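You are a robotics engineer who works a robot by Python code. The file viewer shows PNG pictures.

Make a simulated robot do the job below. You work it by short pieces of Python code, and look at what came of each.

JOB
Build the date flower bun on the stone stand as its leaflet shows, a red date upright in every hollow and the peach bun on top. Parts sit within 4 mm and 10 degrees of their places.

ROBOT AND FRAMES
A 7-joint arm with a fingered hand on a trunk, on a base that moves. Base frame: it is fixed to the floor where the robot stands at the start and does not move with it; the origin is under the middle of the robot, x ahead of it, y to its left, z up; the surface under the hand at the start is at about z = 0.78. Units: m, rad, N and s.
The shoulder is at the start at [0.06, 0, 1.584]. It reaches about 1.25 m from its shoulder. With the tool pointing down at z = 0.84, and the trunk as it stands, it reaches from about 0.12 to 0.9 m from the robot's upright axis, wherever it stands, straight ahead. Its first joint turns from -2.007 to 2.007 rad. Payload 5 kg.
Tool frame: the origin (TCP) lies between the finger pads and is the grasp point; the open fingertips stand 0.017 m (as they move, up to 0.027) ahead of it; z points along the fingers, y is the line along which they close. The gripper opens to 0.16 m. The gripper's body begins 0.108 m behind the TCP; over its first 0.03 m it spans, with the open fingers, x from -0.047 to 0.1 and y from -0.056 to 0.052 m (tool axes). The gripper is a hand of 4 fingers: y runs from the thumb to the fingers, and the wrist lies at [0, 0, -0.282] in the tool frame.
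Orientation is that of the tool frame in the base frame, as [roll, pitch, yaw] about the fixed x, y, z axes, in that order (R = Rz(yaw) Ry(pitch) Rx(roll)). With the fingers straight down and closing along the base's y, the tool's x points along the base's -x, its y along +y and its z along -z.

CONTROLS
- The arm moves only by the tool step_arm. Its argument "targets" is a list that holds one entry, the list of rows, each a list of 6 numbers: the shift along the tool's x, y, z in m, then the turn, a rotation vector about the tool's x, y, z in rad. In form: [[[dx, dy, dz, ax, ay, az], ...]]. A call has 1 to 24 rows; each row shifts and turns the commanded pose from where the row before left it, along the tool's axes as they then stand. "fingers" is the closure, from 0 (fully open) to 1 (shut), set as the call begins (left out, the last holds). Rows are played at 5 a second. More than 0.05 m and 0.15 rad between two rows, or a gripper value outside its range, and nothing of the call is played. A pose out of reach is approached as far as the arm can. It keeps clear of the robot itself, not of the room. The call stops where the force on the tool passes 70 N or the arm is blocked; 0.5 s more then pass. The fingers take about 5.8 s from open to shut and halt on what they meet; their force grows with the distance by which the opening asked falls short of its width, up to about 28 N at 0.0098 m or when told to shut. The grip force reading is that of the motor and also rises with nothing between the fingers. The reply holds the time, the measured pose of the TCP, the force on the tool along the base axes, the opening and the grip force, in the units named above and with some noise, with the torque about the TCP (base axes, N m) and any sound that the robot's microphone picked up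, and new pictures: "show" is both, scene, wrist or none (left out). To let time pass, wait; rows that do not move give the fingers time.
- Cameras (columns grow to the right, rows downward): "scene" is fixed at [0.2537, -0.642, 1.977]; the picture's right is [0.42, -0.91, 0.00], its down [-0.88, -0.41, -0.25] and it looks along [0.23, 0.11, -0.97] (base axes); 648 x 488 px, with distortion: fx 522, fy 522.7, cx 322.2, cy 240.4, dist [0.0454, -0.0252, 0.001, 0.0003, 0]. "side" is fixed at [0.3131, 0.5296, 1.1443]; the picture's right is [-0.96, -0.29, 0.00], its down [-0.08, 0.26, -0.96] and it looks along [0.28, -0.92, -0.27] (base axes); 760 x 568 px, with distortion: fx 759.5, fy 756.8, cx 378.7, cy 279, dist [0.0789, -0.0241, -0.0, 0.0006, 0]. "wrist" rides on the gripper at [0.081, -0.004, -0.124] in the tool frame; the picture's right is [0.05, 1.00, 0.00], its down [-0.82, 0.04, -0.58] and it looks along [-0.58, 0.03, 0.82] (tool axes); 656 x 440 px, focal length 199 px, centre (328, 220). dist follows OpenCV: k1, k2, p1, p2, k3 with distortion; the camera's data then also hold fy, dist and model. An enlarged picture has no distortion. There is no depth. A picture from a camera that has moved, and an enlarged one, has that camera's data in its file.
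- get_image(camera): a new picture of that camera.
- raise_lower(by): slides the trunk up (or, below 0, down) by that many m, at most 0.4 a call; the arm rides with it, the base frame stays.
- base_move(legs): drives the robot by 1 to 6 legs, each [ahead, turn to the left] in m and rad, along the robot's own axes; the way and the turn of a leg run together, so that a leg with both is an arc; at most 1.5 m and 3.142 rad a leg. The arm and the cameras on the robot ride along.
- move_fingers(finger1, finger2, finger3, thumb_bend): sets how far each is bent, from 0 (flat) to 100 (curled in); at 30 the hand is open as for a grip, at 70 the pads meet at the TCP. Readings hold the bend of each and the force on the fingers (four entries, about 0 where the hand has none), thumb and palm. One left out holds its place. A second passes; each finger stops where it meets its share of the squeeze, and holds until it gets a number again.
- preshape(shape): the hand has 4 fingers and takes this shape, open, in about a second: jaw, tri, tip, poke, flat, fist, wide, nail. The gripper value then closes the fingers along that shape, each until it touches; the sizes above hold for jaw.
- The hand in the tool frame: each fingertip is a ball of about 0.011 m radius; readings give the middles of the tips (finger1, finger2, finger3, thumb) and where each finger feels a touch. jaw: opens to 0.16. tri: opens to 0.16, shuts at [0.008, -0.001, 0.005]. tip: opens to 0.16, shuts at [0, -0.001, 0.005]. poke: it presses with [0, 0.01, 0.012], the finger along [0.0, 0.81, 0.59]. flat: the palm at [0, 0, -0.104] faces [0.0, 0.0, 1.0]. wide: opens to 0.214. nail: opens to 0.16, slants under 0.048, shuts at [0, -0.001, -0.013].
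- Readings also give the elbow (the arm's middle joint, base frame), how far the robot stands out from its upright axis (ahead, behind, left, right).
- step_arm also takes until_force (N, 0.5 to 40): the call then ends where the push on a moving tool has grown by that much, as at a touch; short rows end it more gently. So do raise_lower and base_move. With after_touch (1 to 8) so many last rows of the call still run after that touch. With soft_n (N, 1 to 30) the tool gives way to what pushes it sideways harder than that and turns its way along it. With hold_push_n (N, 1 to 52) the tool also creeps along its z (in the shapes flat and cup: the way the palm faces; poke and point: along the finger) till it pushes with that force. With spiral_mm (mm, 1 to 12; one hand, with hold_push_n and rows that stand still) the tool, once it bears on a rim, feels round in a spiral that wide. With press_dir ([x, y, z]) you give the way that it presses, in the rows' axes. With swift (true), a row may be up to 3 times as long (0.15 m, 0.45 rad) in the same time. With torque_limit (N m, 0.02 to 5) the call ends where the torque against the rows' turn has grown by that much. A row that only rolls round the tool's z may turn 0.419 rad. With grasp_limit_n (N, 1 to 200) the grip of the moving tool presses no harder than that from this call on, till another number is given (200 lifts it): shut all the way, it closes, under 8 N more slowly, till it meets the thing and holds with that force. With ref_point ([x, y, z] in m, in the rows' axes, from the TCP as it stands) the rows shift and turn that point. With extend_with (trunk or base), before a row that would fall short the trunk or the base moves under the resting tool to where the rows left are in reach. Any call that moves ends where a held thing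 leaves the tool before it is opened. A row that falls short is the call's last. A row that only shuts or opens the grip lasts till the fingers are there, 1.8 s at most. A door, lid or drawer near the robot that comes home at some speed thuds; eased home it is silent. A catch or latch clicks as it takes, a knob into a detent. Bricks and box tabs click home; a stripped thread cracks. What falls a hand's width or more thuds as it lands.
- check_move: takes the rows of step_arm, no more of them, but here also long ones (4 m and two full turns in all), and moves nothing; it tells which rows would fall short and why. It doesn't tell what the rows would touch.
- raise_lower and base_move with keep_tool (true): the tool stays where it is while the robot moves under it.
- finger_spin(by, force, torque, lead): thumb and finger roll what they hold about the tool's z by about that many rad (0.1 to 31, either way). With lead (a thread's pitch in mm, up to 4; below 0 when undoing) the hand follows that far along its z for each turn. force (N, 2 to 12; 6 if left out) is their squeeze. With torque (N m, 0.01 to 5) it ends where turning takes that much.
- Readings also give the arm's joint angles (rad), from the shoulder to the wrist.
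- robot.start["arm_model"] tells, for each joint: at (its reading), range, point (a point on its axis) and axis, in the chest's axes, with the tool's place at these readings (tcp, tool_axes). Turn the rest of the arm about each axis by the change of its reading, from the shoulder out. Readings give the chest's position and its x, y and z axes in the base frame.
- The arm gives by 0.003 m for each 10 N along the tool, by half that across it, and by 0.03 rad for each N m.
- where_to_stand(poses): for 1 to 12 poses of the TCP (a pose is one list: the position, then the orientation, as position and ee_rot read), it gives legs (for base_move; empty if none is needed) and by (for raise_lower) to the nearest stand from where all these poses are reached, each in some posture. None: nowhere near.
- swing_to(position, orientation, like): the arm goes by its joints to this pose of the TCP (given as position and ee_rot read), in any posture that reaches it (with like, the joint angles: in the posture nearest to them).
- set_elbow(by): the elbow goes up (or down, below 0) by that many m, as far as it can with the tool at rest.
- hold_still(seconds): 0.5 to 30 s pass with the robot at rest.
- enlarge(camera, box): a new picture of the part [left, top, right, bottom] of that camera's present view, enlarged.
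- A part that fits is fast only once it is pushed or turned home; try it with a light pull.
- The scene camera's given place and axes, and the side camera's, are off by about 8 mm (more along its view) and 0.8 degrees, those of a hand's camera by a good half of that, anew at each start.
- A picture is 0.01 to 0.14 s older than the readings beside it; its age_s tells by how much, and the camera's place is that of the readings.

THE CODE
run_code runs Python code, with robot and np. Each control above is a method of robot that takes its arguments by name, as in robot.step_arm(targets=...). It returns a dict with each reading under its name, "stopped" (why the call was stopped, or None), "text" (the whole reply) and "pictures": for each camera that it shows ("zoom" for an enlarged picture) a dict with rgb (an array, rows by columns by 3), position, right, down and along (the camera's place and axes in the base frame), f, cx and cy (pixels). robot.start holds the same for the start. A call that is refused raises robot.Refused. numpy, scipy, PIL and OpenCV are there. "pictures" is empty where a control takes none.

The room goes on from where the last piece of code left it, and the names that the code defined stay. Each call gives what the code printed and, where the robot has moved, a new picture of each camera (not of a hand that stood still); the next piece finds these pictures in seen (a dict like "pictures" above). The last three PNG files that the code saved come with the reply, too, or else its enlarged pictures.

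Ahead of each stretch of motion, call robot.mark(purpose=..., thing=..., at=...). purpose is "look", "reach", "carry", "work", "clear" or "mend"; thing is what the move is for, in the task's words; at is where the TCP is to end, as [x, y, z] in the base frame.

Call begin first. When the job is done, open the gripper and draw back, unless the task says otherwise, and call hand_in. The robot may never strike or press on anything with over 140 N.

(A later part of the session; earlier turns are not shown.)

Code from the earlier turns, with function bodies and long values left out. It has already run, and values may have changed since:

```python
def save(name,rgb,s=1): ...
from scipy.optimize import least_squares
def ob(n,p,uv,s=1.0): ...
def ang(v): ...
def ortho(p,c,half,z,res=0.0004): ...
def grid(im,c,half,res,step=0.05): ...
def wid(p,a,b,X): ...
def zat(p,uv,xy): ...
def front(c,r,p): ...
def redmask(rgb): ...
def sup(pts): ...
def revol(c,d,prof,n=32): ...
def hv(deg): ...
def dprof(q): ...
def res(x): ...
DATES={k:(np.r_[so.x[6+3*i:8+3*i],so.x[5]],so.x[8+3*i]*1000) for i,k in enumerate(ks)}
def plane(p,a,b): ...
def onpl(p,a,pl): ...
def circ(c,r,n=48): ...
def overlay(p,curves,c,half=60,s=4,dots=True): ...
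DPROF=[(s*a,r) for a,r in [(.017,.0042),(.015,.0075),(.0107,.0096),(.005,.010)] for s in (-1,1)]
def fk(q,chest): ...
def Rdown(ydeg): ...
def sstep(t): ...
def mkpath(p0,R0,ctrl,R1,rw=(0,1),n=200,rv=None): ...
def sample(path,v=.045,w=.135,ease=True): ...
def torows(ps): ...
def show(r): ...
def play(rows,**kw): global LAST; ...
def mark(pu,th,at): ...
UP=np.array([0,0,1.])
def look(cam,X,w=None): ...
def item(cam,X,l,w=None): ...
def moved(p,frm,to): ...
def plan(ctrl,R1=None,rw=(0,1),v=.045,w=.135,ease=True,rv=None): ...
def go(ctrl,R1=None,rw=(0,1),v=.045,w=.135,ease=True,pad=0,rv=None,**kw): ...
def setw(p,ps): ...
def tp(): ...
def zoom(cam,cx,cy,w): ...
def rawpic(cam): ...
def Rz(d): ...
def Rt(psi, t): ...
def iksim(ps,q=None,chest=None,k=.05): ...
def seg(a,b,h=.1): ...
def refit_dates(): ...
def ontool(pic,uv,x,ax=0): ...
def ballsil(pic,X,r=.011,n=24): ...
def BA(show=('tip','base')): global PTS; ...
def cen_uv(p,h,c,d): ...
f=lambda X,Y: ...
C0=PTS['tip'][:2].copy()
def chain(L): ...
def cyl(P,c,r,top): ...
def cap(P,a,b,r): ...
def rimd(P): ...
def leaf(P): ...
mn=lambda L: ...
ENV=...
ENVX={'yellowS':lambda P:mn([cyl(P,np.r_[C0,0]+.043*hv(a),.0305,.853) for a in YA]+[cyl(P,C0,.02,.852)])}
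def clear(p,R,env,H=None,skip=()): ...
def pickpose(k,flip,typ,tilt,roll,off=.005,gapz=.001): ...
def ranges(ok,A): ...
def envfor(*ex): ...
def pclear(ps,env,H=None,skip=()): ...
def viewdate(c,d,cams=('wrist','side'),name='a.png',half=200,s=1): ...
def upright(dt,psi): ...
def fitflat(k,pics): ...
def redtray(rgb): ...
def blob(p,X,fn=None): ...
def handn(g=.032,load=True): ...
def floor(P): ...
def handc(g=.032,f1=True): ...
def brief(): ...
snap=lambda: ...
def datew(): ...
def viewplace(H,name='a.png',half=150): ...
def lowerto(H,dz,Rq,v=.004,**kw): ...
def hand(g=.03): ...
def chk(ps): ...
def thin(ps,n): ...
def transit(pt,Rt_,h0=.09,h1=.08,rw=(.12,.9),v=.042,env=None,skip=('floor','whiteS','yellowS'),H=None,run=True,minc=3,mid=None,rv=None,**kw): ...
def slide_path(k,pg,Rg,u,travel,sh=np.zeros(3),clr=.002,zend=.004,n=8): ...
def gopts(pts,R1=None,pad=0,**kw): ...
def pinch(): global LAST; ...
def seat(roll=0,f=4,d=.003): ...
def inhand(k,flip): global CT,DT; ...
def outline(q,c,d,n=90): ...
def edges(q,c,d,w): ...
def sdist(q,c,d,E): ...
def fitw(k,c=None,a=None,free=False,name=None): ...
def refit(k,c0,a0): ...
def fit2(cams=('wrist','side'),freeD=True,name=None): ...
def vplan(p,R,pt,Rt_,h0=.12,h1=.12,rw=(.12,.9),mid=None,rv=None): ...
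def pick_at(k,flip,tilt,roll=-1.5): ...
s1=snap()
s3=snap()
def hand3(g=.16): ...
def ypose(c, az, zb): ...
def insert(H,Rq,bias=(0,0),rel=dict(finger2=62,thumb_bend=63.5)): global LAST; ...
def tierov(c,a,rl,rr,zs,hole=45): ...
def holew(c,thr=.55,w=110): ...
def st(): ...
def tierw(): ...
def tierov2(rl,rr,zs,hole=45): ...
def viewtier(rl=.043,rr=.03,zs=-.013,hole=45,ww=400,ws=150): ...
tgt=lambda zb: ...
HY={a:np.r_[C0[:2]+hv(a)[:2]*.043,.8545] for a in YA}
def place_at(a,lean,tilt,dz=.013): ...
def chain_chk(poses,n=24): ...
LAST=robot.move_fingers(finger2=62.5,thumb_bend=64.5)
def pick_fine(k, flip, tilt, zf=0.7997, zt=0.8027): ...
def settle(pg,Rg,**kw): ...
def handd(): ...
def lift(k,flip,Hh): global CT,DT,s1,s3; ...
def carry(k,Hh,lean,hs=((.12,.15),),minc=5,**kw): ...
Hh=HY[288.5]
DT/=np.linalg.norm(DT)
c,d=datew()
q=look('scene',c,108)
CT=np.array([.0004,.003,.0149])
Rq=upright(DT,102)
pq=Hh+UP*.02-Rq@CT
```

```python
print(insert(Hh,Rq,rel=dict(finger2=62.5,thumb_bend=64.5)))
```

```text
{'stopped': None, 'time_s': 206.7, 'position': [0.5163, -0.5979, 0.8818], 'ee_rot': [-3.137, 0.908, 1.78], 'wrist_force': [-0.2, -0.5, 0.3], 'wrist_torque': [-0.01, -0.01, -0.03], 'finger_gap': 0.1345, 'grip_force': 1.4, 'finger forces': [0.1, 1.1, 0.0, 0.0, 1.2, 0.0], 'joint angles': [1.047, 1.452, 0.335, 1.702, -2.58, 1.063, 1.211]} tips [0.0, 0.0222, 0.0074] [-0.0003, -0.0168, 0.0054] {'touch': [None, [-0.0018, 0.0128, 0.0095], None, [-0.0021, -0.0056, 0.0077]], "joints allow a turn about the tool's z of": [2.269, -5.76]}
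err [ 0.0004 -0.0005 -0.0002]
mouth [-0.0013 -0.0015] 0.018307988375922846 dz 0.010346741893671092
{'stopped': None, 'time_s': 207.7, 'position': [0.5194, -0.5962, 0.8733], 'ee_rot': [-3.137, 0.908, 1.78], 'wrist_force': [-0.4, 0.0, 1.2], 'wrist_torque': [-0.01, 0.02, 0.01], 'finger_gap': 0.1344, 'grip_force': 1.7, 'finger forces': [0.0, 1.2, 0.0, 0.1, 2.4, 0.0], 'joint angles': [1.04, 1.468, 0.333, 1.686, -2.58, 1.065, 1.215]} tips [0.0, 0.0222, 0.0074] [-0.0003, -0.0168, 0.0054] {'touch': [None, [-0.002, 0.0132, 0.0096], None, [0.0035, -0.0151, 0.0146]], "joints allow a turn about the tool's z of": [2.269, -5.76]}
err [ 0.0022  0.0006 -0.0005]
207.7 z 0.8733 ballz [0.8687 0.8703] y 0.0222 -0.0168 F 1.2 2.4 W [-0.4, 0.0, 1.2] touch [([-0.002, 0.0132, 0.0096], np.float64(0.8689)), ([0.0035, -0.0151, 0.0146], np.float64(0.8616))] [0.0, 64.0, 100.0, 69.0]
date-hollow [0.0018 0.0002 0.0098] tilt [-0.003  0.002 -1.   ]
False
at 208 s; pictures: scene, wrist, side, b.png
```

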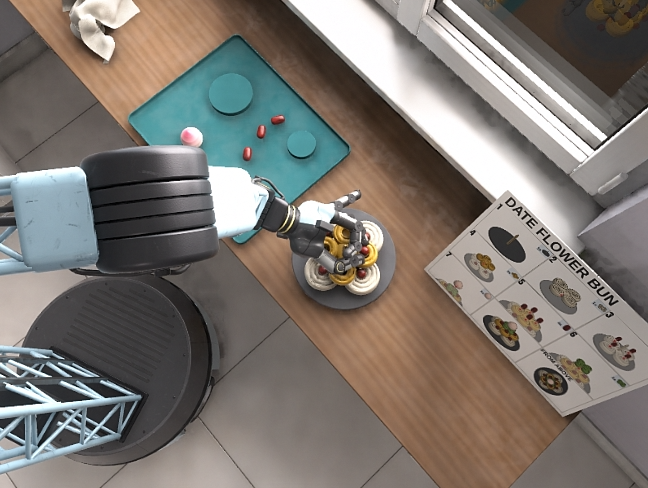

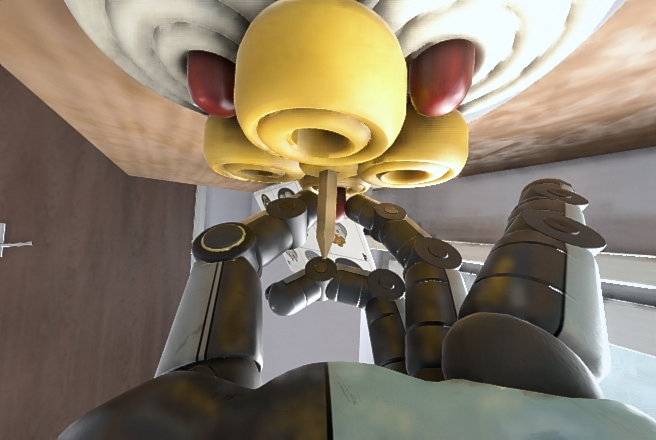

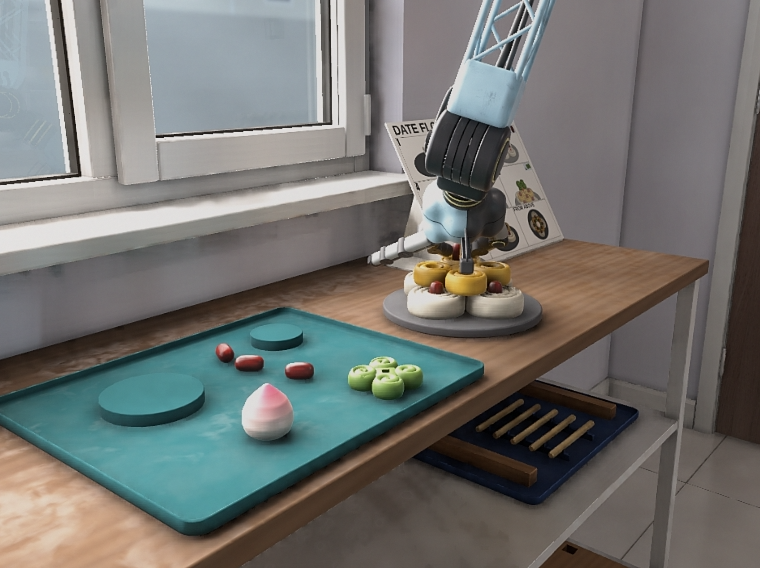

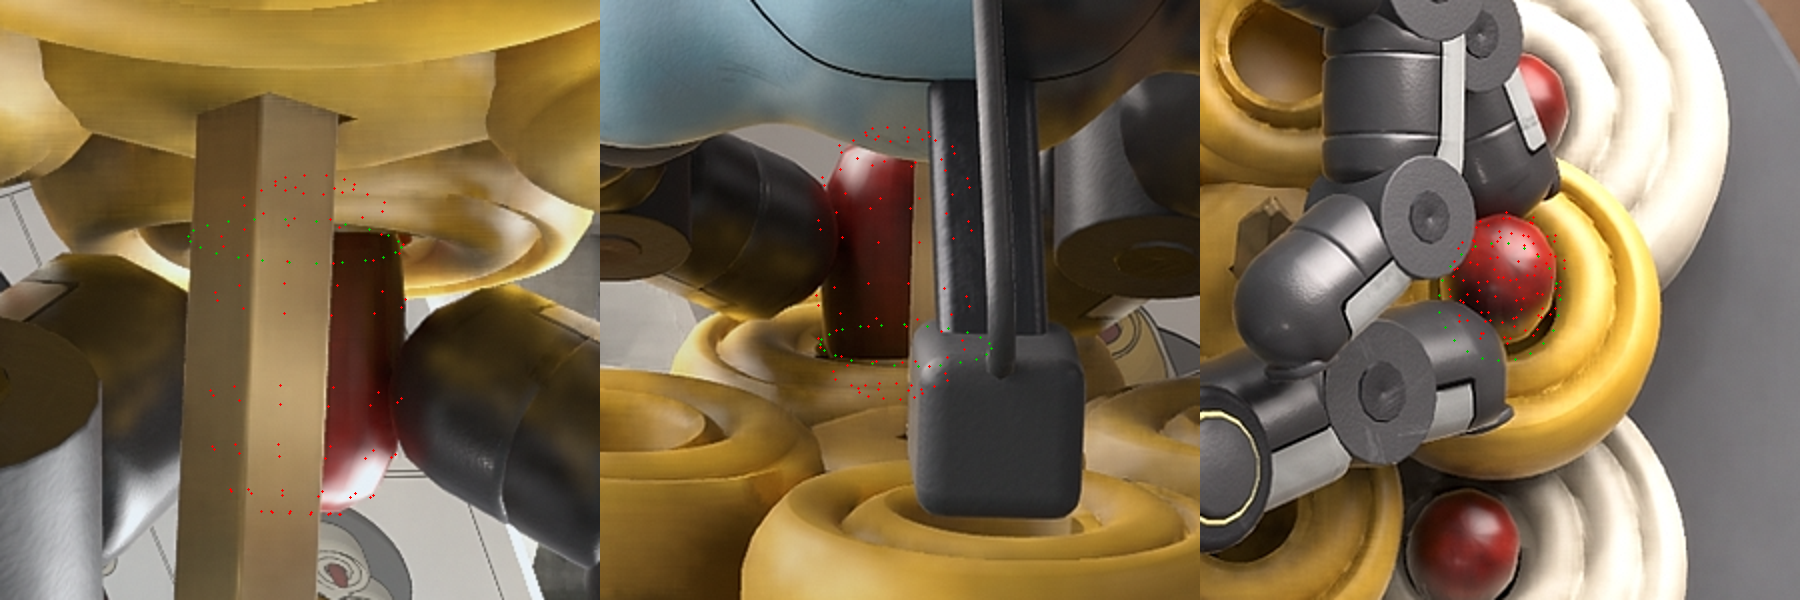

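```python
p,R=tp();gopts([p+[-.0008,0,.0016]]);brief();c,d=datew();print(c-Hh)
if np.linalg.norm((c-Hh)[:2])<.0023 and LAST['finger forces'][4]<1.8:
    mark('clear','red date',tp()[0]+UP*.06)
    LAST=robot.move_fingers(finger2=62.5,thumb_bend=64.5);brief()
viewplace(Hh)
```

```text
{'stopped': None, 'time_s': 208.4, 'position': [0.5174, -0.5958, 0.8758], 'ee_rot': [-3.138, 0.908, 1.78], 'wrist_force': [-0.2, 0.5, 1.0], 'wrist_torque': [0.04, 0.01, 0.0], 'finger_gap': 0.1344, 'grip_force': 1.7, 'finger forces': [0.0, 1.0, 0.1, 0.0, 1.0, 0.1], 'joint angles': [1.042, 1.464, 0.333, 1.693, -2.581, 1.065, 1.216]} tips [0.0, 0.0222, 0.0074] [-0.0003, -0.0168, 0.0054] {'touch': [None, [-0.0015, 0.012, 0.0091], None, [-0.0024, -0.0052, 0.0087]], "joints allow a turn about the tool's z of": [2.269, -5.76]}
err [-0.0012  0.0004  0.0009]
208.4 z 0.8758 ballz [0.8712 0.8728] y 0.0222 -0.0168 F 1.0 1.0 W [-0.2, 0.5, 1.0] touch [([-0.0015, 0.012, 0.0091], np.float64(0.8714)), ([-0.0024, -0.0052, 0.0087], np.float64(0.8724))] [0.0, 64.0, 100.0, 69.0]
[-0.0001  0.0006  0.0123]
209.6 z 0.8756 ballz [0.8703 0.8729] y 0.0241 -0.0188 F 0.1 0.0 W [0.09, 0.08, 0.14] touch [None, None] [0.0, 63.0, 100.0, 68.0]
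date-hollow [-0.0002  0.0007  0.0121] tilt [-0.003  0.002 -1.   ]
at 210 s; pictures: scene, wrist, side, a.png
```

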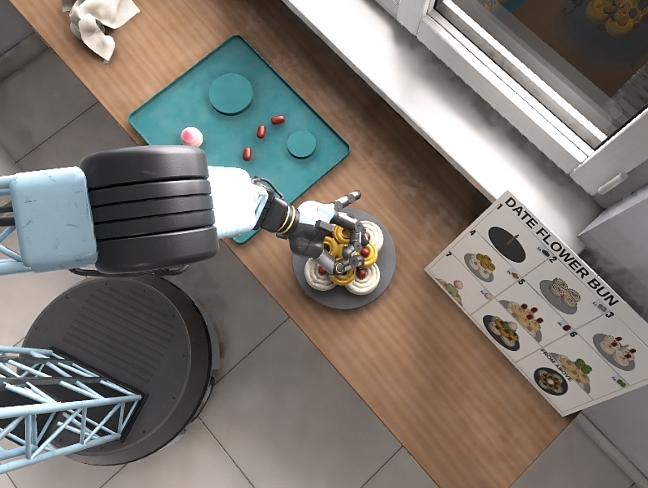

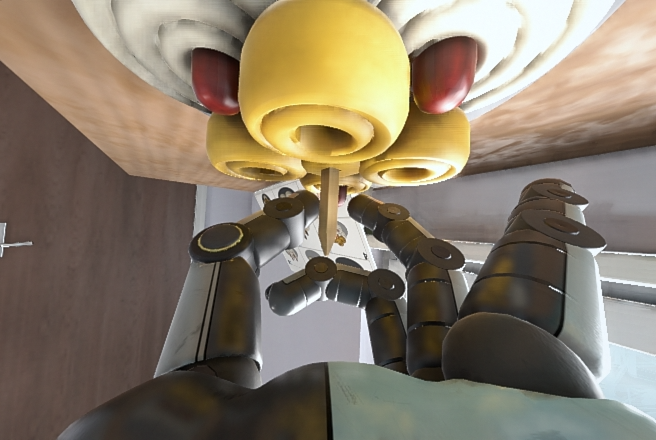

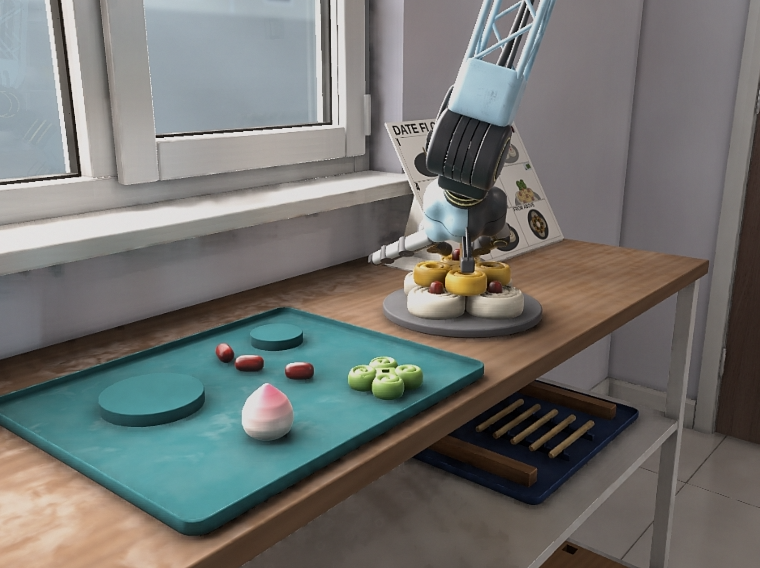

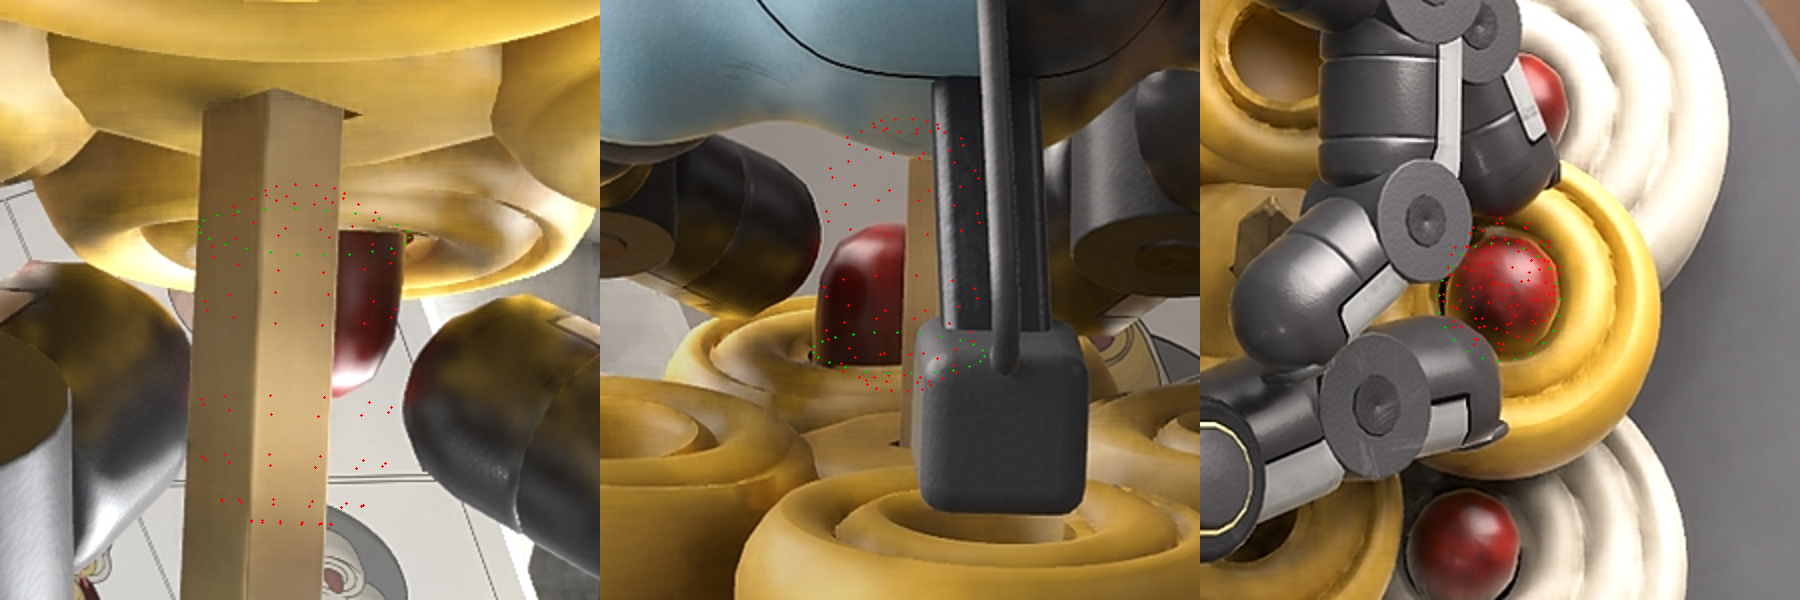

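```python
DATES.pop('G');ENV.pop('dG');ENV['y288']=ENVX['y288']
def chain_chk(poses,n=24):
    ps=[tp()];m=n//len(poses);rows=[]
    for P in poses: v=vplan(*ps[-1],*P,.14,.12);rows.append(len(v));ps+=thin(v,m)[1:]
    return rows,chk(ps)
for k,f,t in(('D',1,32),('D',0,32),('F',1,26),('F',1,29),('E',1,28)):
    for l in(155,170): print(k,f,t,l,chain_chk([pick_at(k,f,t),place_at(198.5,l,t)]),round(clear(*place_at(198.5,l,t),ENV,hand(.028),('yellowS',))[0],4))
print('F0',chain_chk([pick_at('F',0,33),place_at(18.5,45,33)]))
```

```text
Traceback (most recent call last):
  File "code104", line 7, in <module>
    for l in(155,170): print(k,f,t,l,chain_chk([pick_at(k,f,t),place_at(198.5,l,t)]),round(clear(*place_at(198.5,l,t),ENV,hand(.028),('yellowS',))[0],4))
                                                               ~~~~~~~~^^^^^^^^^^^
  File "code95", line 2, in place_at
    _,_,dt,ct=pickpose('G',0,'U',tilt,-.5,.0035);Rq=upright(dt,lean);return HY[a]+UP*dz-Rq@np.array([0,.0026,.0142]),Rq
              ~~~~~~~~^^^^^^^^^^^^^^^^^^^^^^^^^^
  File "code28", line 60, in pickpose
    c,a=DATES[k];da=a+180*flip;d=hv(da)
        ~~~~~^^^
KeyError: 'G'
at 210 s; pictures: none, as the robot has not moved
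```

```python
def place_at(a,lean,tilt,dz=.013):
    dt=np.array([np.cos(np.radians(tilt)),0,np.sin(np.radians(tilt))]);Rq=upright(dt,lean);return HY[a]+UP*dz-Rq@np.array([0,.0026,.0142]),Rq
for k,f,t in(('D',1,32),('D',0,32),('F',1,26),('F',1,29),('E',1,28)):
    for l in(155,170): print(k,f,t,l,chain_chk([pick_at(k,f,t),place_at(198.5,l,t)]),round(clear(*place_at(198.5,l,t),ENV,hand(.028),('yellowS',))[0],4))
print('F0',chain_chk([pick_at('F',0,33),place_at(18.5,45,33)]))
```

```text
D 1 32 155 ([21, 18], "would fall short: row 21, 22, 23, 24 (row 21: the arm would meet the robot's body; short by 0.02 m and 0.087 rad; another posture of the arm reaches the last pose; with extend_with the robot looks for a place from which the rows are in reach)") 0.0118
D 1 32 170 ([21, 18], 'every row is in reach') 0.0162
D 0 32 155 ([20, 24], "would fall short: row 21, 22, 23, 24 (row 21: the arm would meet the robot's body; short by 0.038 m and 0.297 rad; another posture of the arm reaches the last pose; with extend_with the robot looks for a place from which the rows are in reach)") 0.0118
D 0 32 170 ([20, 26], "would fall short: row 20, 21, 22, 23, 24 (row 20: the arm would meet the robot's body; short by 0.029 m and 0.244 rad; another posture of the arm reaches the last pose; with extend_with the robot looks for a place from which the rows are in reach)") 0.0162
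F 1 26 155 ([17, 18], 'every row is in reach') 0.0097
F 1 26 170 ([17, 18], 'every row is in reach') 0.0145
F 1 29 155 ([17, 18], "would fall short: row 11, 12, 13 (row 11: the arm would meet the robot's body; short by 0.019 m and 0.017 rad; another posture of the arm reaches the last pose; with extend_with the robot looks for a place from which the rows are in reach)") 0.0107
F 1 29 170 ([17, 18], "would fall short: row 11, 12 (row 11: the arm would meet the robot's body; short by 0.019 m and 0.017 rad; another posture of the arm reaches the last pose; with extend_with the robot looks for a place from which the rows are in reach)") 0.0154
E 1 28 155 ([20, 18], 'every row is in reach') 0.0104
E 1 28 170 ([20, 18], 'every row is in reach') 0.0151
F0 ([25, 21], "would fall short: row 11, 12, 13, 14, 15 (row 11: the arm would meet the robot's body; short by 0.062 m and 0.262 rad; another posture of the arm reaches the last pose; with extend_with the robot looks for a place from which the rows are in reach)")
at 210 s; pictures: scene, wrist, side
```

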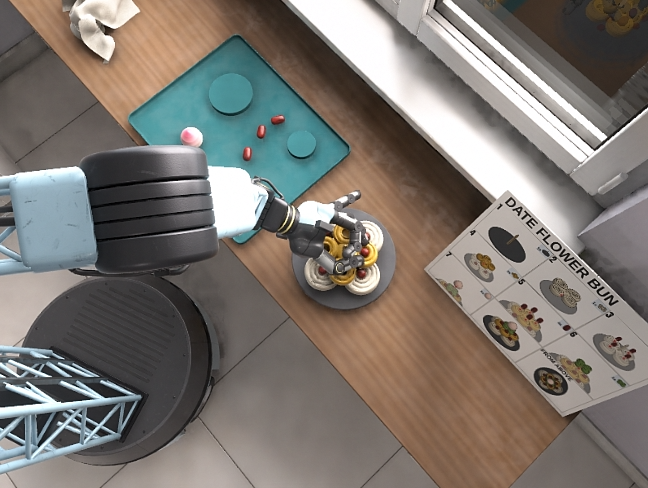

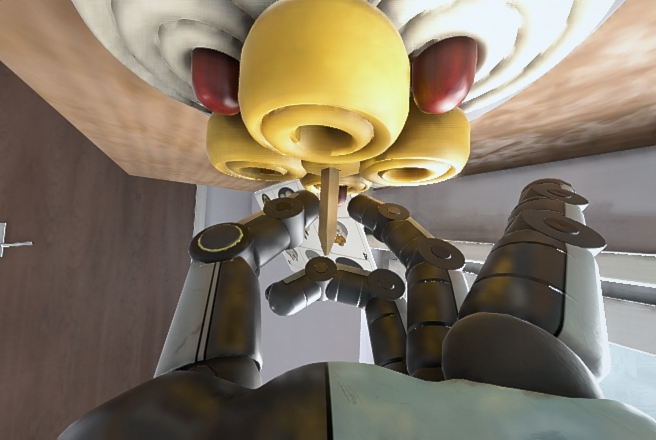

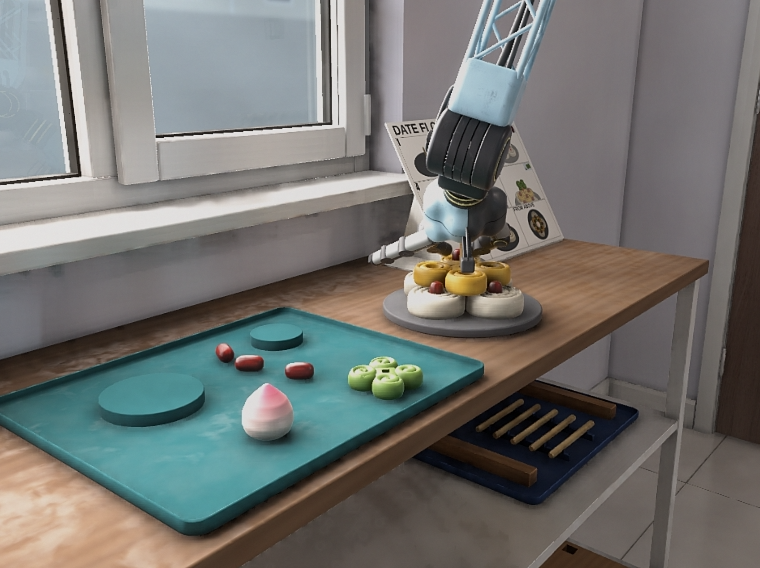

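```python
def reach(k,flip,tilt,hs=((.14,.1),(.18,.1),(.22,.1)),minc=2.5,**kw):
    pg,Rg=pick_at(k,flip,tilt,-.7);mark('reach','red date',pg)
    for h0,h1 in hs:
        if transit(pg+UP*.022,Rg,h0=h0,h1=h1,H=hand(.024),minc=minc,**kw):
            brief();print(refit(k,*DATES[k]));viewdate(DATES[k][0],hv(DATES[k][1]));return True
pg,Rg=pick_at('F',1,25,-.7)
for h0 in(.14,.18,.22):
    ps=vplan(*tp(),pg+UP*.022,Rg,h0,.1,rw=(.15,.9));print(h0,pclear(ps,{'s':ENV['skewer']},hand(.024)),pclear(ps,ENV,hand(.024),('floor','yellowS')))
h0=next(h for h in(.14,.18,.22) if pclear(vplan(*tp(),pg+UP*.022,Rg,h,.1,rw=(.15,.9)),{'s':ENV['skewer']},hand(.024))[0]>9)
reach('F',1,25,((h0,.1),),minc=1.5,rw=(.15,.9))
```

```text
0.14 (11.5, 'f3', 's', 'row 1/16') (5.4, 'f2t', 'y288', 'row 1/16')
0.18 (11.6, 'f3', 's', 'row 1/16') (5.5, 'f2t', 'y288', 'row 1/16')
0.22 (11.5, 'f3', 's', 'row 1/17') (5.4, 'f2t', 'y288', 'row 1/17')
16 (5.4, 'f2t', 'y288', 'row 1/16') every row is in reach
{'stopped': None, 'time_s': 213.2, 'position': [0.7576, -0.2809, 0.8288], 'ee_rot': [-3.129, -0.438, 2.297], 'wrist_force': [0.0, 0.1, -0.6], 'wrist_torque': [-0.03, 0.04, 0.0], 'finger_gap': 0.1419, 'grip_force': 0.0, 'finger forces': [0.0, 0.0, 0.0, 0.0, 0.0, 0.1], 'joint angles': [0.677, 1.836, 0.918, 0.571, -0.867, 1.363, -0.979]} tips [0.0004, 0.0265, 0.007] [0.0001, -0.0248, 0.0036] {"joints allow a turn about the tool's z of": [4.189, -0.349]}
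rows 16 at [ 0.7576 -0.2809  0.8288] err [-0.0002 -0.0007 -0.0008] [0.0018 0.0005 0.0056]
elbow [0.4502, -0.2675, 1.3147]
213.2 z 0.8288 ballz [0.8223 0.8259] y 0.0265 -0.0248 F 0.0 0.0 W [0.0, 0.1, -0.6] touch [None, None] [0.0, 61.0, 100.0, 65.0]
F fit [ 0.7539 -0.2767] -49.0 moved [-0.0001 -0.0001] -0.6 n 90 rms 0.93 x3 -1.89
(array([ 0.7539, -0.2767,  0.7943]), np.float64(-48.98362721365812))
at 213 s; pictures: scene, wrist, side, a.png
```

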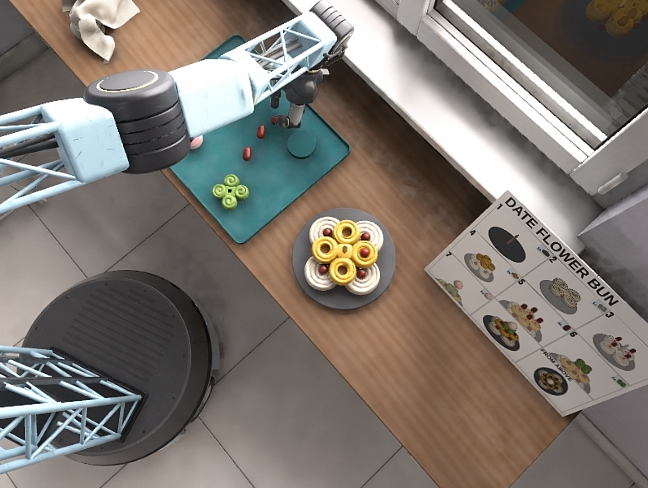

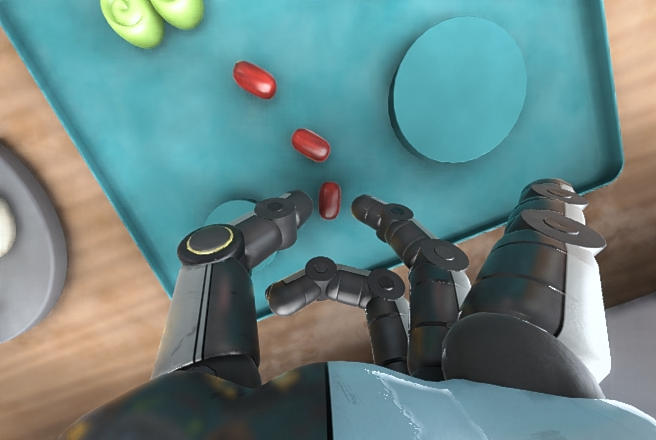

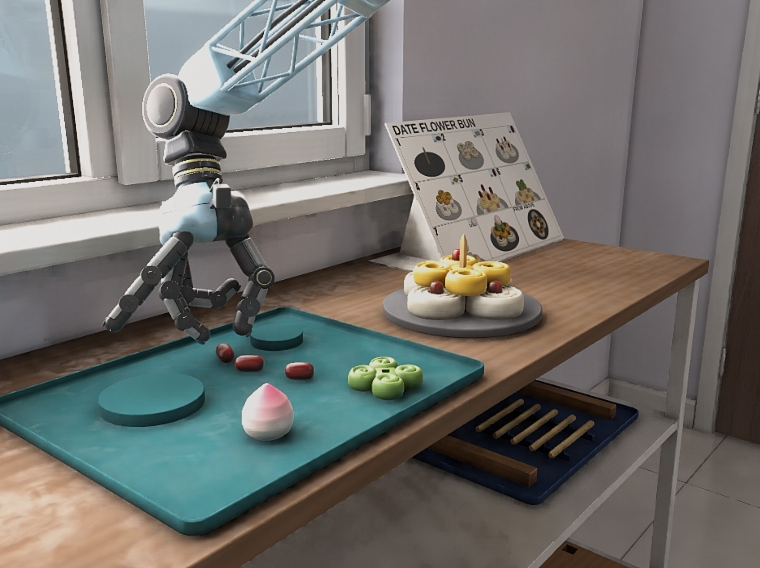

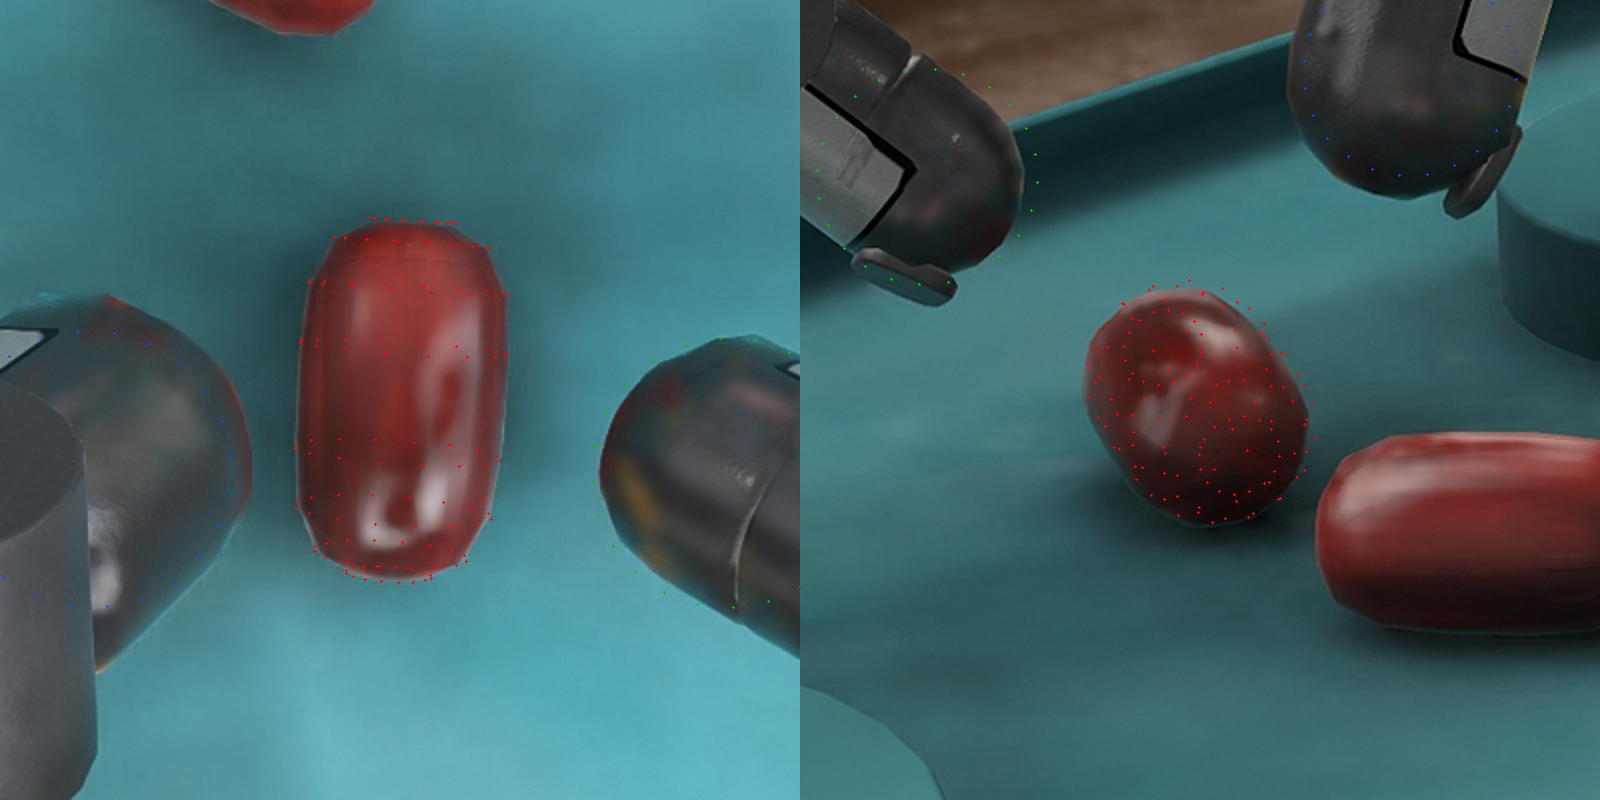

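```python
X=np.r_[C0[:2],.853];ov=[np.concatenate([circ(h-UP*.0015,.011,24) for h in HY.values()])]
save('c.png',np.hstack([overlay(q,ov,X,210,2) for q in(look('scene',X,108),look('side',X,170))]))
def grab(k,flip,tilt,**kw):
    pg,Rg=pick_fine(k,flip,tilt,**kw);print(chk([tp(),(pg-UP*.003,Rg)]),clear(pg,Rg,envfor('d'+k),hand(.03),('floor',)))
    settle(pg,Rg);DATES[k]=refit(k,*DATES[k])
    p,R=tp();ct=R.T@(DATES[k][0]-p);print(ct)
    if abs(ct[1]-.0015)<.0025 and p[2]<pg[2]+.0013:
        pinch();inhand(k,flip);viewdate(*datew());return True
    viewdate(DATES[k][0],hv(DATES[k][1]))
grab('F',1,25,zf=.7999,zt=.8029)
```

```text
roll -0.1 [ 0.7572 -0.2813  0.8061]
every row is in reach (0.008889881520729193, 'th', 'riserY')
{'stopped': None, 'time_s': 215.3, 'position': [0.7595, -0.2801, 0.8067], 'ee_rot': [-3.141, -0.435, 2.282], 'wrist_force': [0.6, 0.7, -0.3], 'wrist_torque': [0.01, 0.01, 0.01], 'finger_gap': 0.142, 'grip_force': 0.1, 'finger forces': [0.1, 0.0, 0.0, 0.0, 0.0, 0.0], 'joint angles': [0.625, 1.857, 0.785, 0.48, -0.703, 1.337, -1.038]} tips [0.0004, 0.0265, 0.007] [0.0001, -0.0248, 0.0036] {"joints allow a turn about the tool's z of": [4.189, 0.0]}
rows 6 at [ 0.7595 -0.2801  0.8067] err [0.0023 0.0012 0.0006] [-0.0008 -0.0011 -0.0044]
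215.3 z 0.8067 ballz [0.8005 0.8035] y 0.0265 -0.0248 F 0.0 0.0 W [0.6, 0.7, -0.3] touch [None, None] [0.0, 61.0, 100.0, 65.0]
F fit [ 0.7555 -0.2747] -49.8 moved [ 0.     -0.0005] -0.8 n 70 rms 1.29 x3 -0.93
[0.0009 0.0005 0.0141]
216.6 z 0.8067 ballz [0.7998 0.8027] y 0.0245 -0.0222 F 0.1 0.1 W [0.1, -0.14, 0.14] touch [None, None] [0.0, 63.0, 100.0, 66.0]
217.1 z 0.8067 ballz [0.8    0.8031] y 0.0241 -0.0216 F 0.1 0.0 W [0.24, 0.22, 0.21] touch [None, None] [0.0, 63.0, 100.0, 66.0]
217.6 z 0.8067 ballz [0.7998 0.8031] y 0.0217 -0.0205 F 0.1 0.1 W [0.09, 0.12, -0.08] touch [None, None] [0.0, 64.0, 100.0, 66.0]
218.1 z 0.8067 ballz [0.7998 0.8027] y 0.0217 -0.019 F 0.3 0.4 W [0.03, 0.1, 0.01] touch [None, ([-0.0018, -0.0083, 0.0093], np.float64(0.7975))] [0.0, 64.0, 100.0, 67.0]
218.6 z 0.8068 ballz [0.7999 0.8035] y 0.0217 -0.0179 F 0.6 1.2 W [-0.26, -0.22, -0.16] touch [([-0.001, 0.0119, 0.0086], np.float64(0.7986)), ([-0.0021, -0.0071, 0.0089], np.float64(0.7979))] [0.0, 64.0, 100.0, 68.0]
F fit [ 0.7568 -0.2736] -48.6 moved [0.0014 0.0011] 1.1 n 45 rms 1.03 x3 -0.85
CT [0.0006 0.0023 0.0146] DT [ 0.9068 -0.0098  0.4214]
at 219 s; pictures: scene, wrist, side, c.png, a.png
```

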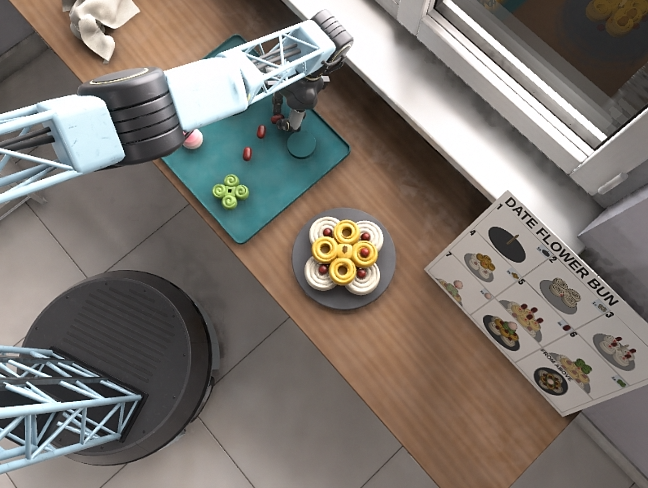

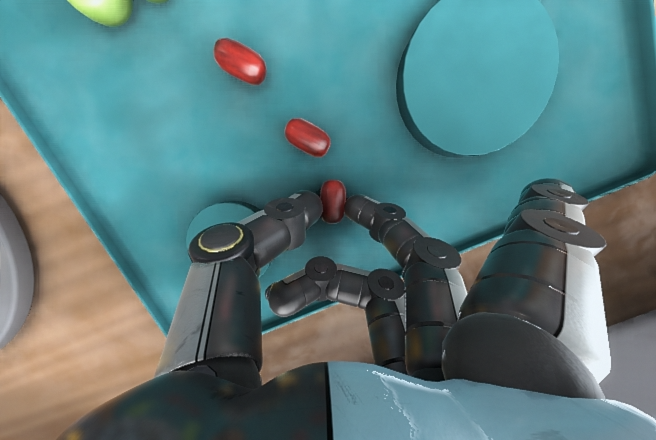

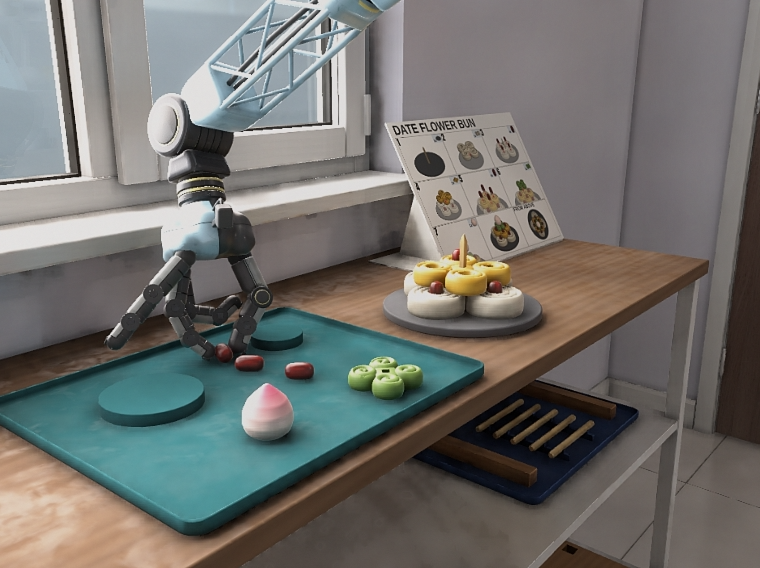

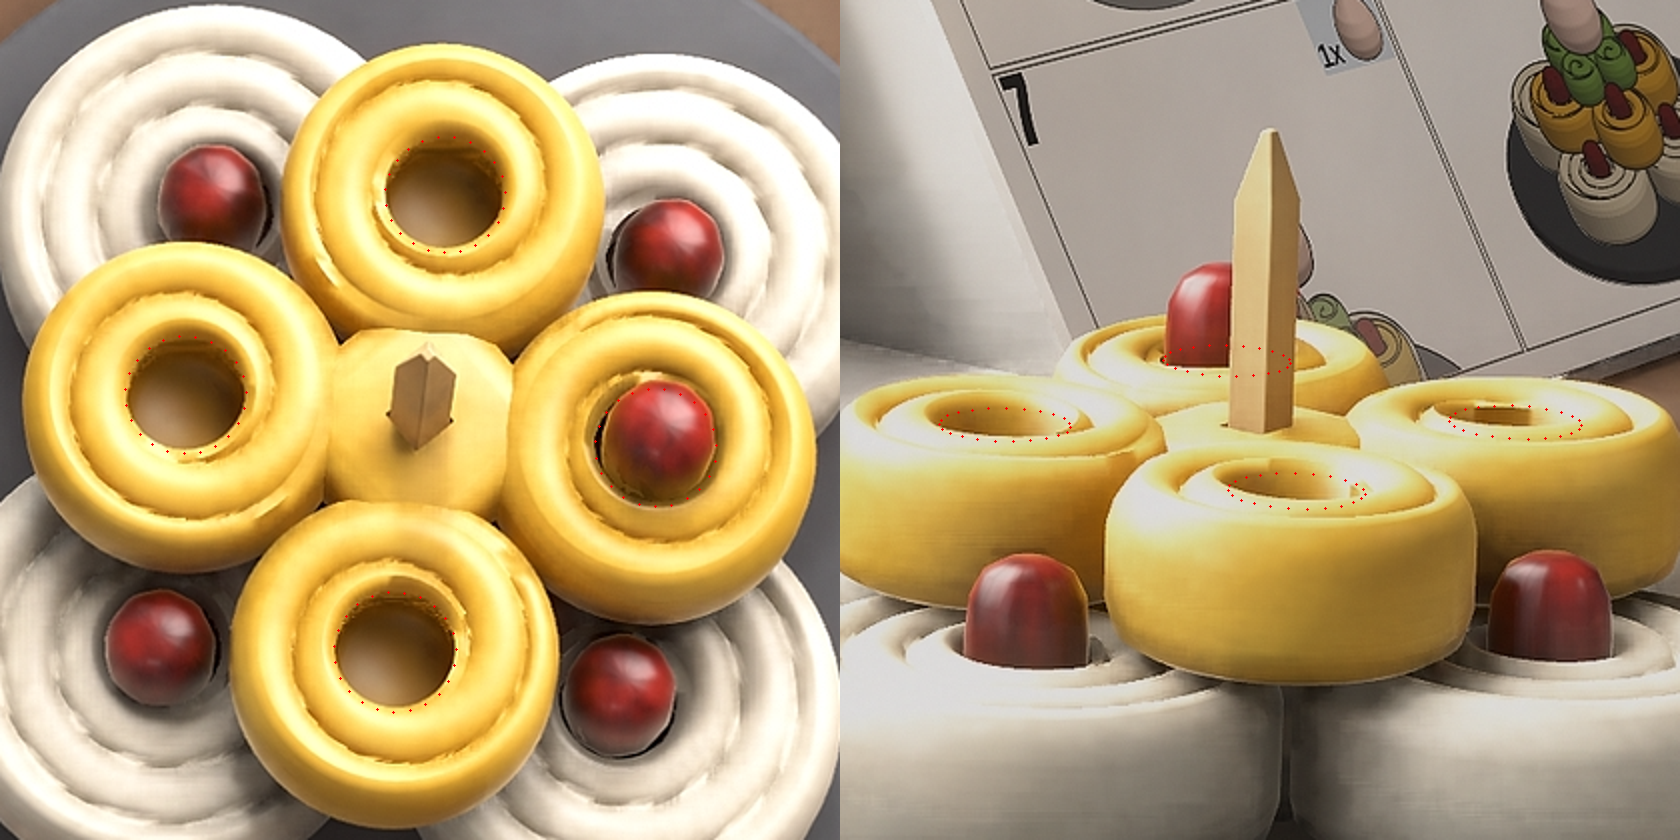

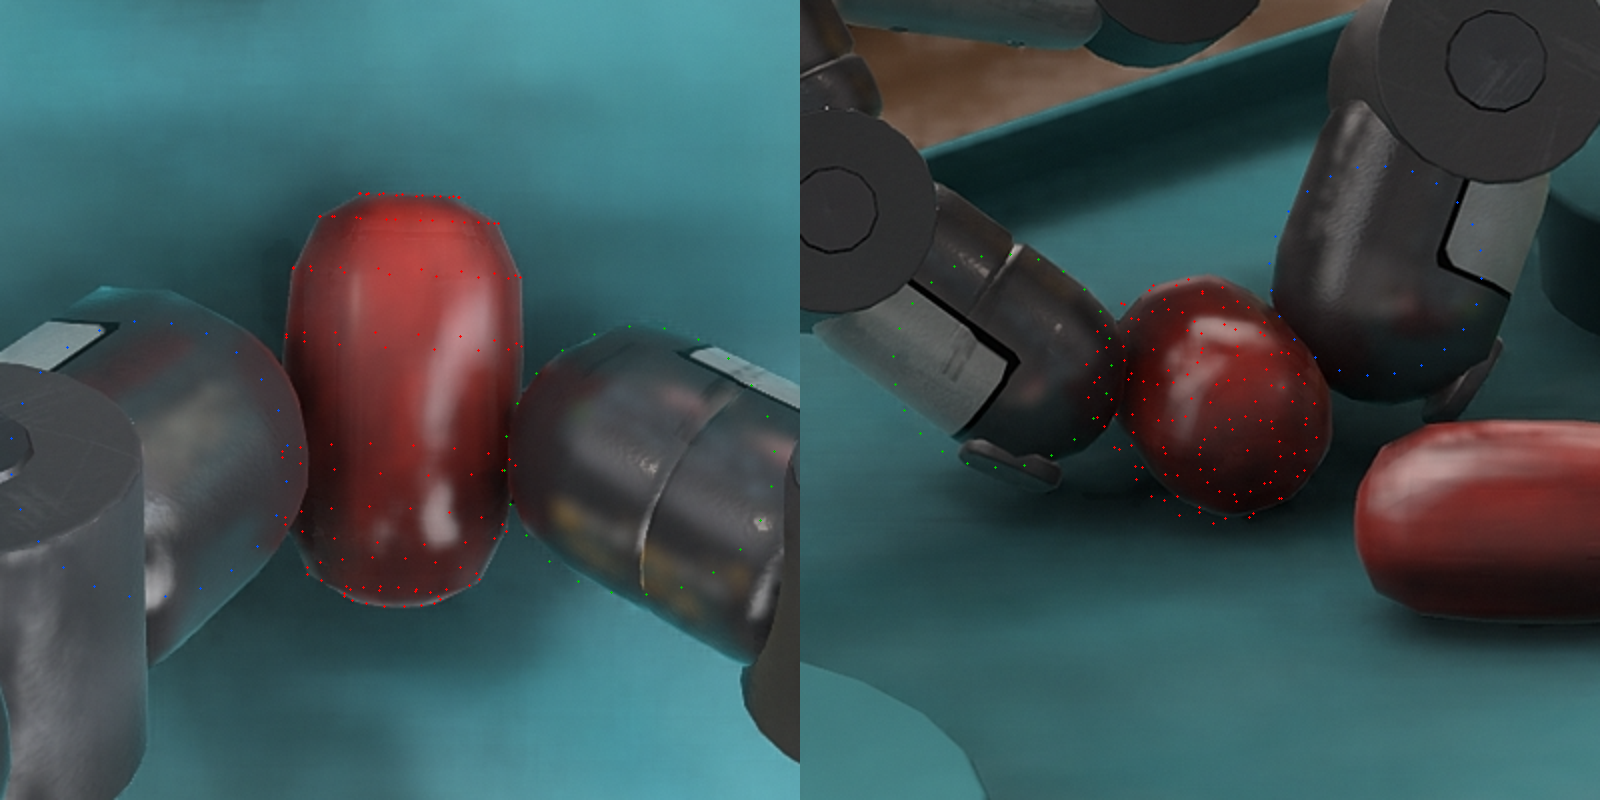

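```python
def fit2():
    p,R=tp();c,d=datew();q=look('wrist',c,140);v=R[:,1]-d*(d@R[:,1])
    def g(x):
        dd=d+v*x[3]*20;return c+x[:3],dd/np.linalg.norm(dd)
    x=np.zeros(5)
    for w in(20,10,8):
        E=edges(q,*g(x),w)
        so=least_squares(lambda x:np.r_[sdist(q,*g(x),E)+1.5+x[4]*1000,x*[2000,2000,2000,500,500]],x,loss='soft_l1',x_scale=.001);x=so.x
    c2,d2=g(x);print('n',len(E),'rms',np.std(so.fun).round(2),'shift tool',R.T@x[:3],'deg',np.degrees(x[3]*20))
    return R.T@(c2-p),R.T@d2
for a in HY: HY[a]=np.r_[C0[:2]+hv(a)[:2]*.043+[.0004,.0001],.8545]
Hh=HY[198.5]
if lift('F',1,Hh):
    for l in(160,168,175):
        Rq=carry('F',Hh,l,((.12,.15),(.14,.19)))
        if Rq is not None: break
```

```text
{'stopped': "stopped in row 4: the force on the tool changed by as much as was asked; the commanded pose now lies on the row's line, as far along as the tool got", 'time_s': 219.9, 'position': [0.7583, -0.2814, 0.8057], 'ee_rot': [3.136, -0.431, 2.287], 'wrist_force': [0.2, 0.1, 1.9], 'wrist_torque': [-0.02, 0.04, 0.02], 'finger_gap': 0.1343, 'grip_force': 1.8, 'finger forces': [0.0, 1.2, 0.0, 0.1, 2.6, 0.1], 'joint angles': [0.635, 1.85, 0.784, 0.506, -0.703, 1.321, -1.035]} tips [-0.0001, 0.0227, 0.0075] [-0.0008, -0.017, 0.0049] {'touch': [None, [-0.0014, 0.0128, 0.0096], None, [-0.004, -0.0124, 0.0138]], "joints allow a turn about the tool's z of": [4.189, -0.175], 'stopped in row 4': "the force on the tool changed by as much as was asked; the commanded pose now lies on the row's line, as far along as the tool got"}
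rows 4 at [ 0.7583 -0.2814  0.8057] err [-0.0011 -0.0012  0.0019] [-0.0039 -0.0016  0.0015]
219.9 z 0.8057 ballz [0.799  0.8008] y 0.0227 -0.017 F 1.2 2.6 W [0.2, 0.1, 1.9] touch [([-0.0014, 0.0128, 0.0096], np.float64(0.7965)), ([-0.004, -0.0124, 0.0138], np.float64(0.7914))] [0.0, 64.0, 100.0, 69.0]
F fit [ 0.7564 -0.2742] -48.8 moved [0.0009 0.0005] 1.0 n 44 rms 1.17 x3 -1.56
CT [0.0011 0.0032 0.0136] DT [ 0.9085 -0.0055  0.4178]
{'stopped': None, 'time_s': 221.1, 'position': [0.7566, -0.2795, 0.8203], 'ee_rot': [3.136, -0.431, 2.287], 'wrist_force': [-0.4, -0.6, -0.2], 'wrist_torque': [0.02, 0.01, 0.04], 'finger_gap': 0.1345, 'grip_force': 1.2, 'finger forces': [0.1, 1.0, 0.0, 0.1, 1.0, 0.0], 'joint angles': [0.665, 1.808, 0.775, 0.592, -0.705, 1.297, -1.004]} tips [-0.0001, 0.0227, 0.0075] [-0.0008, -0.017, 0.0049] {'touch': [None, [-0.0008, 0.0122, 0.0095], None, [-0.0014, -0.0053, 0.0091]], "joints allow a turn about the tool's z of": [4.189, -1.396]}
rows 4 at [ 0.7566 -0.2795  0.8203] err [-0.0017  0.0019  0.0016] [0. 0. 0.]
221.1 z 0.8203 ballz [0.8136 0.8154] y 0.0227 -0.017 F 1.0 1.0 W [-0.4, -0.6, -0.2] touch [([-0.0008, 0.0122, 0.0095], np.float64(0.8114)), ([-0.0014, -0.0053, 0.0091], np.float64(0.8114))] [0.0, 64.0, 100.0, 69.0]
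n 60 rms 0.64 shift tool [-0.0003  0.      0.0009] deg -0.15659848335341806
17 (10.7, 'date', 'yellowS', 'row 17/17') every row is in reach
{'stopped': None, 'time_s': 226.3, 'position': [0.4538, -0.5789, 0.8844], 'ee_rot': [3.112, 1.136, 2.766], 'wrist_force': [-0.1, -0.3, 0.5], 'wrist_torque': [0.01, -0.02, 0.02], 'finger_gap': 0.1346, 'grip_force': 1.0, 'finger forces': [0.0, 1.0, 0.0, 0.1, 0.8, 0.1], 'joint angles': [0.833, 1.6, -0.447, 1.702, -0.59, -1.504, -1.248]} tips [-0.0001, 0.0227, 0.0075] [-0.0008, -0.017, 0.0049] {'touch': [None, [-0.0015, 0.013, 0.0104], None, [-0.0019, -0.006, 0.0084]], "joints allow a turn about the tool's z of": [4.887, -1.745]}
rows 17 at [ 0.4538 -0.5789  0.8844] err [-0.0018 -0.0004 -0.0038] [0.0052 0.002  0.0004]
elbow [0.3806, -0.3807, 1.4204]
226.3 z 0.8844 ballz [0.8816 0.8829] y 0.0227 -0.017 F 1.0 0.8 W [-0.1, -0.3, 0.5] touch [([-0.0015, 0.013, 0.0104], np.float64(0.8815)), ([-0.0019, -0.006, 0.0084], np.float64(0.8825))] [0.0, 64.0, 100.0, 69.0]
date-hollow [-0.0018 -0.0004  0.0231] tilt [-0.002  0.005 -1.   ]
at 226 s; pictures: scene, wrist, side, b.png, a.png
```

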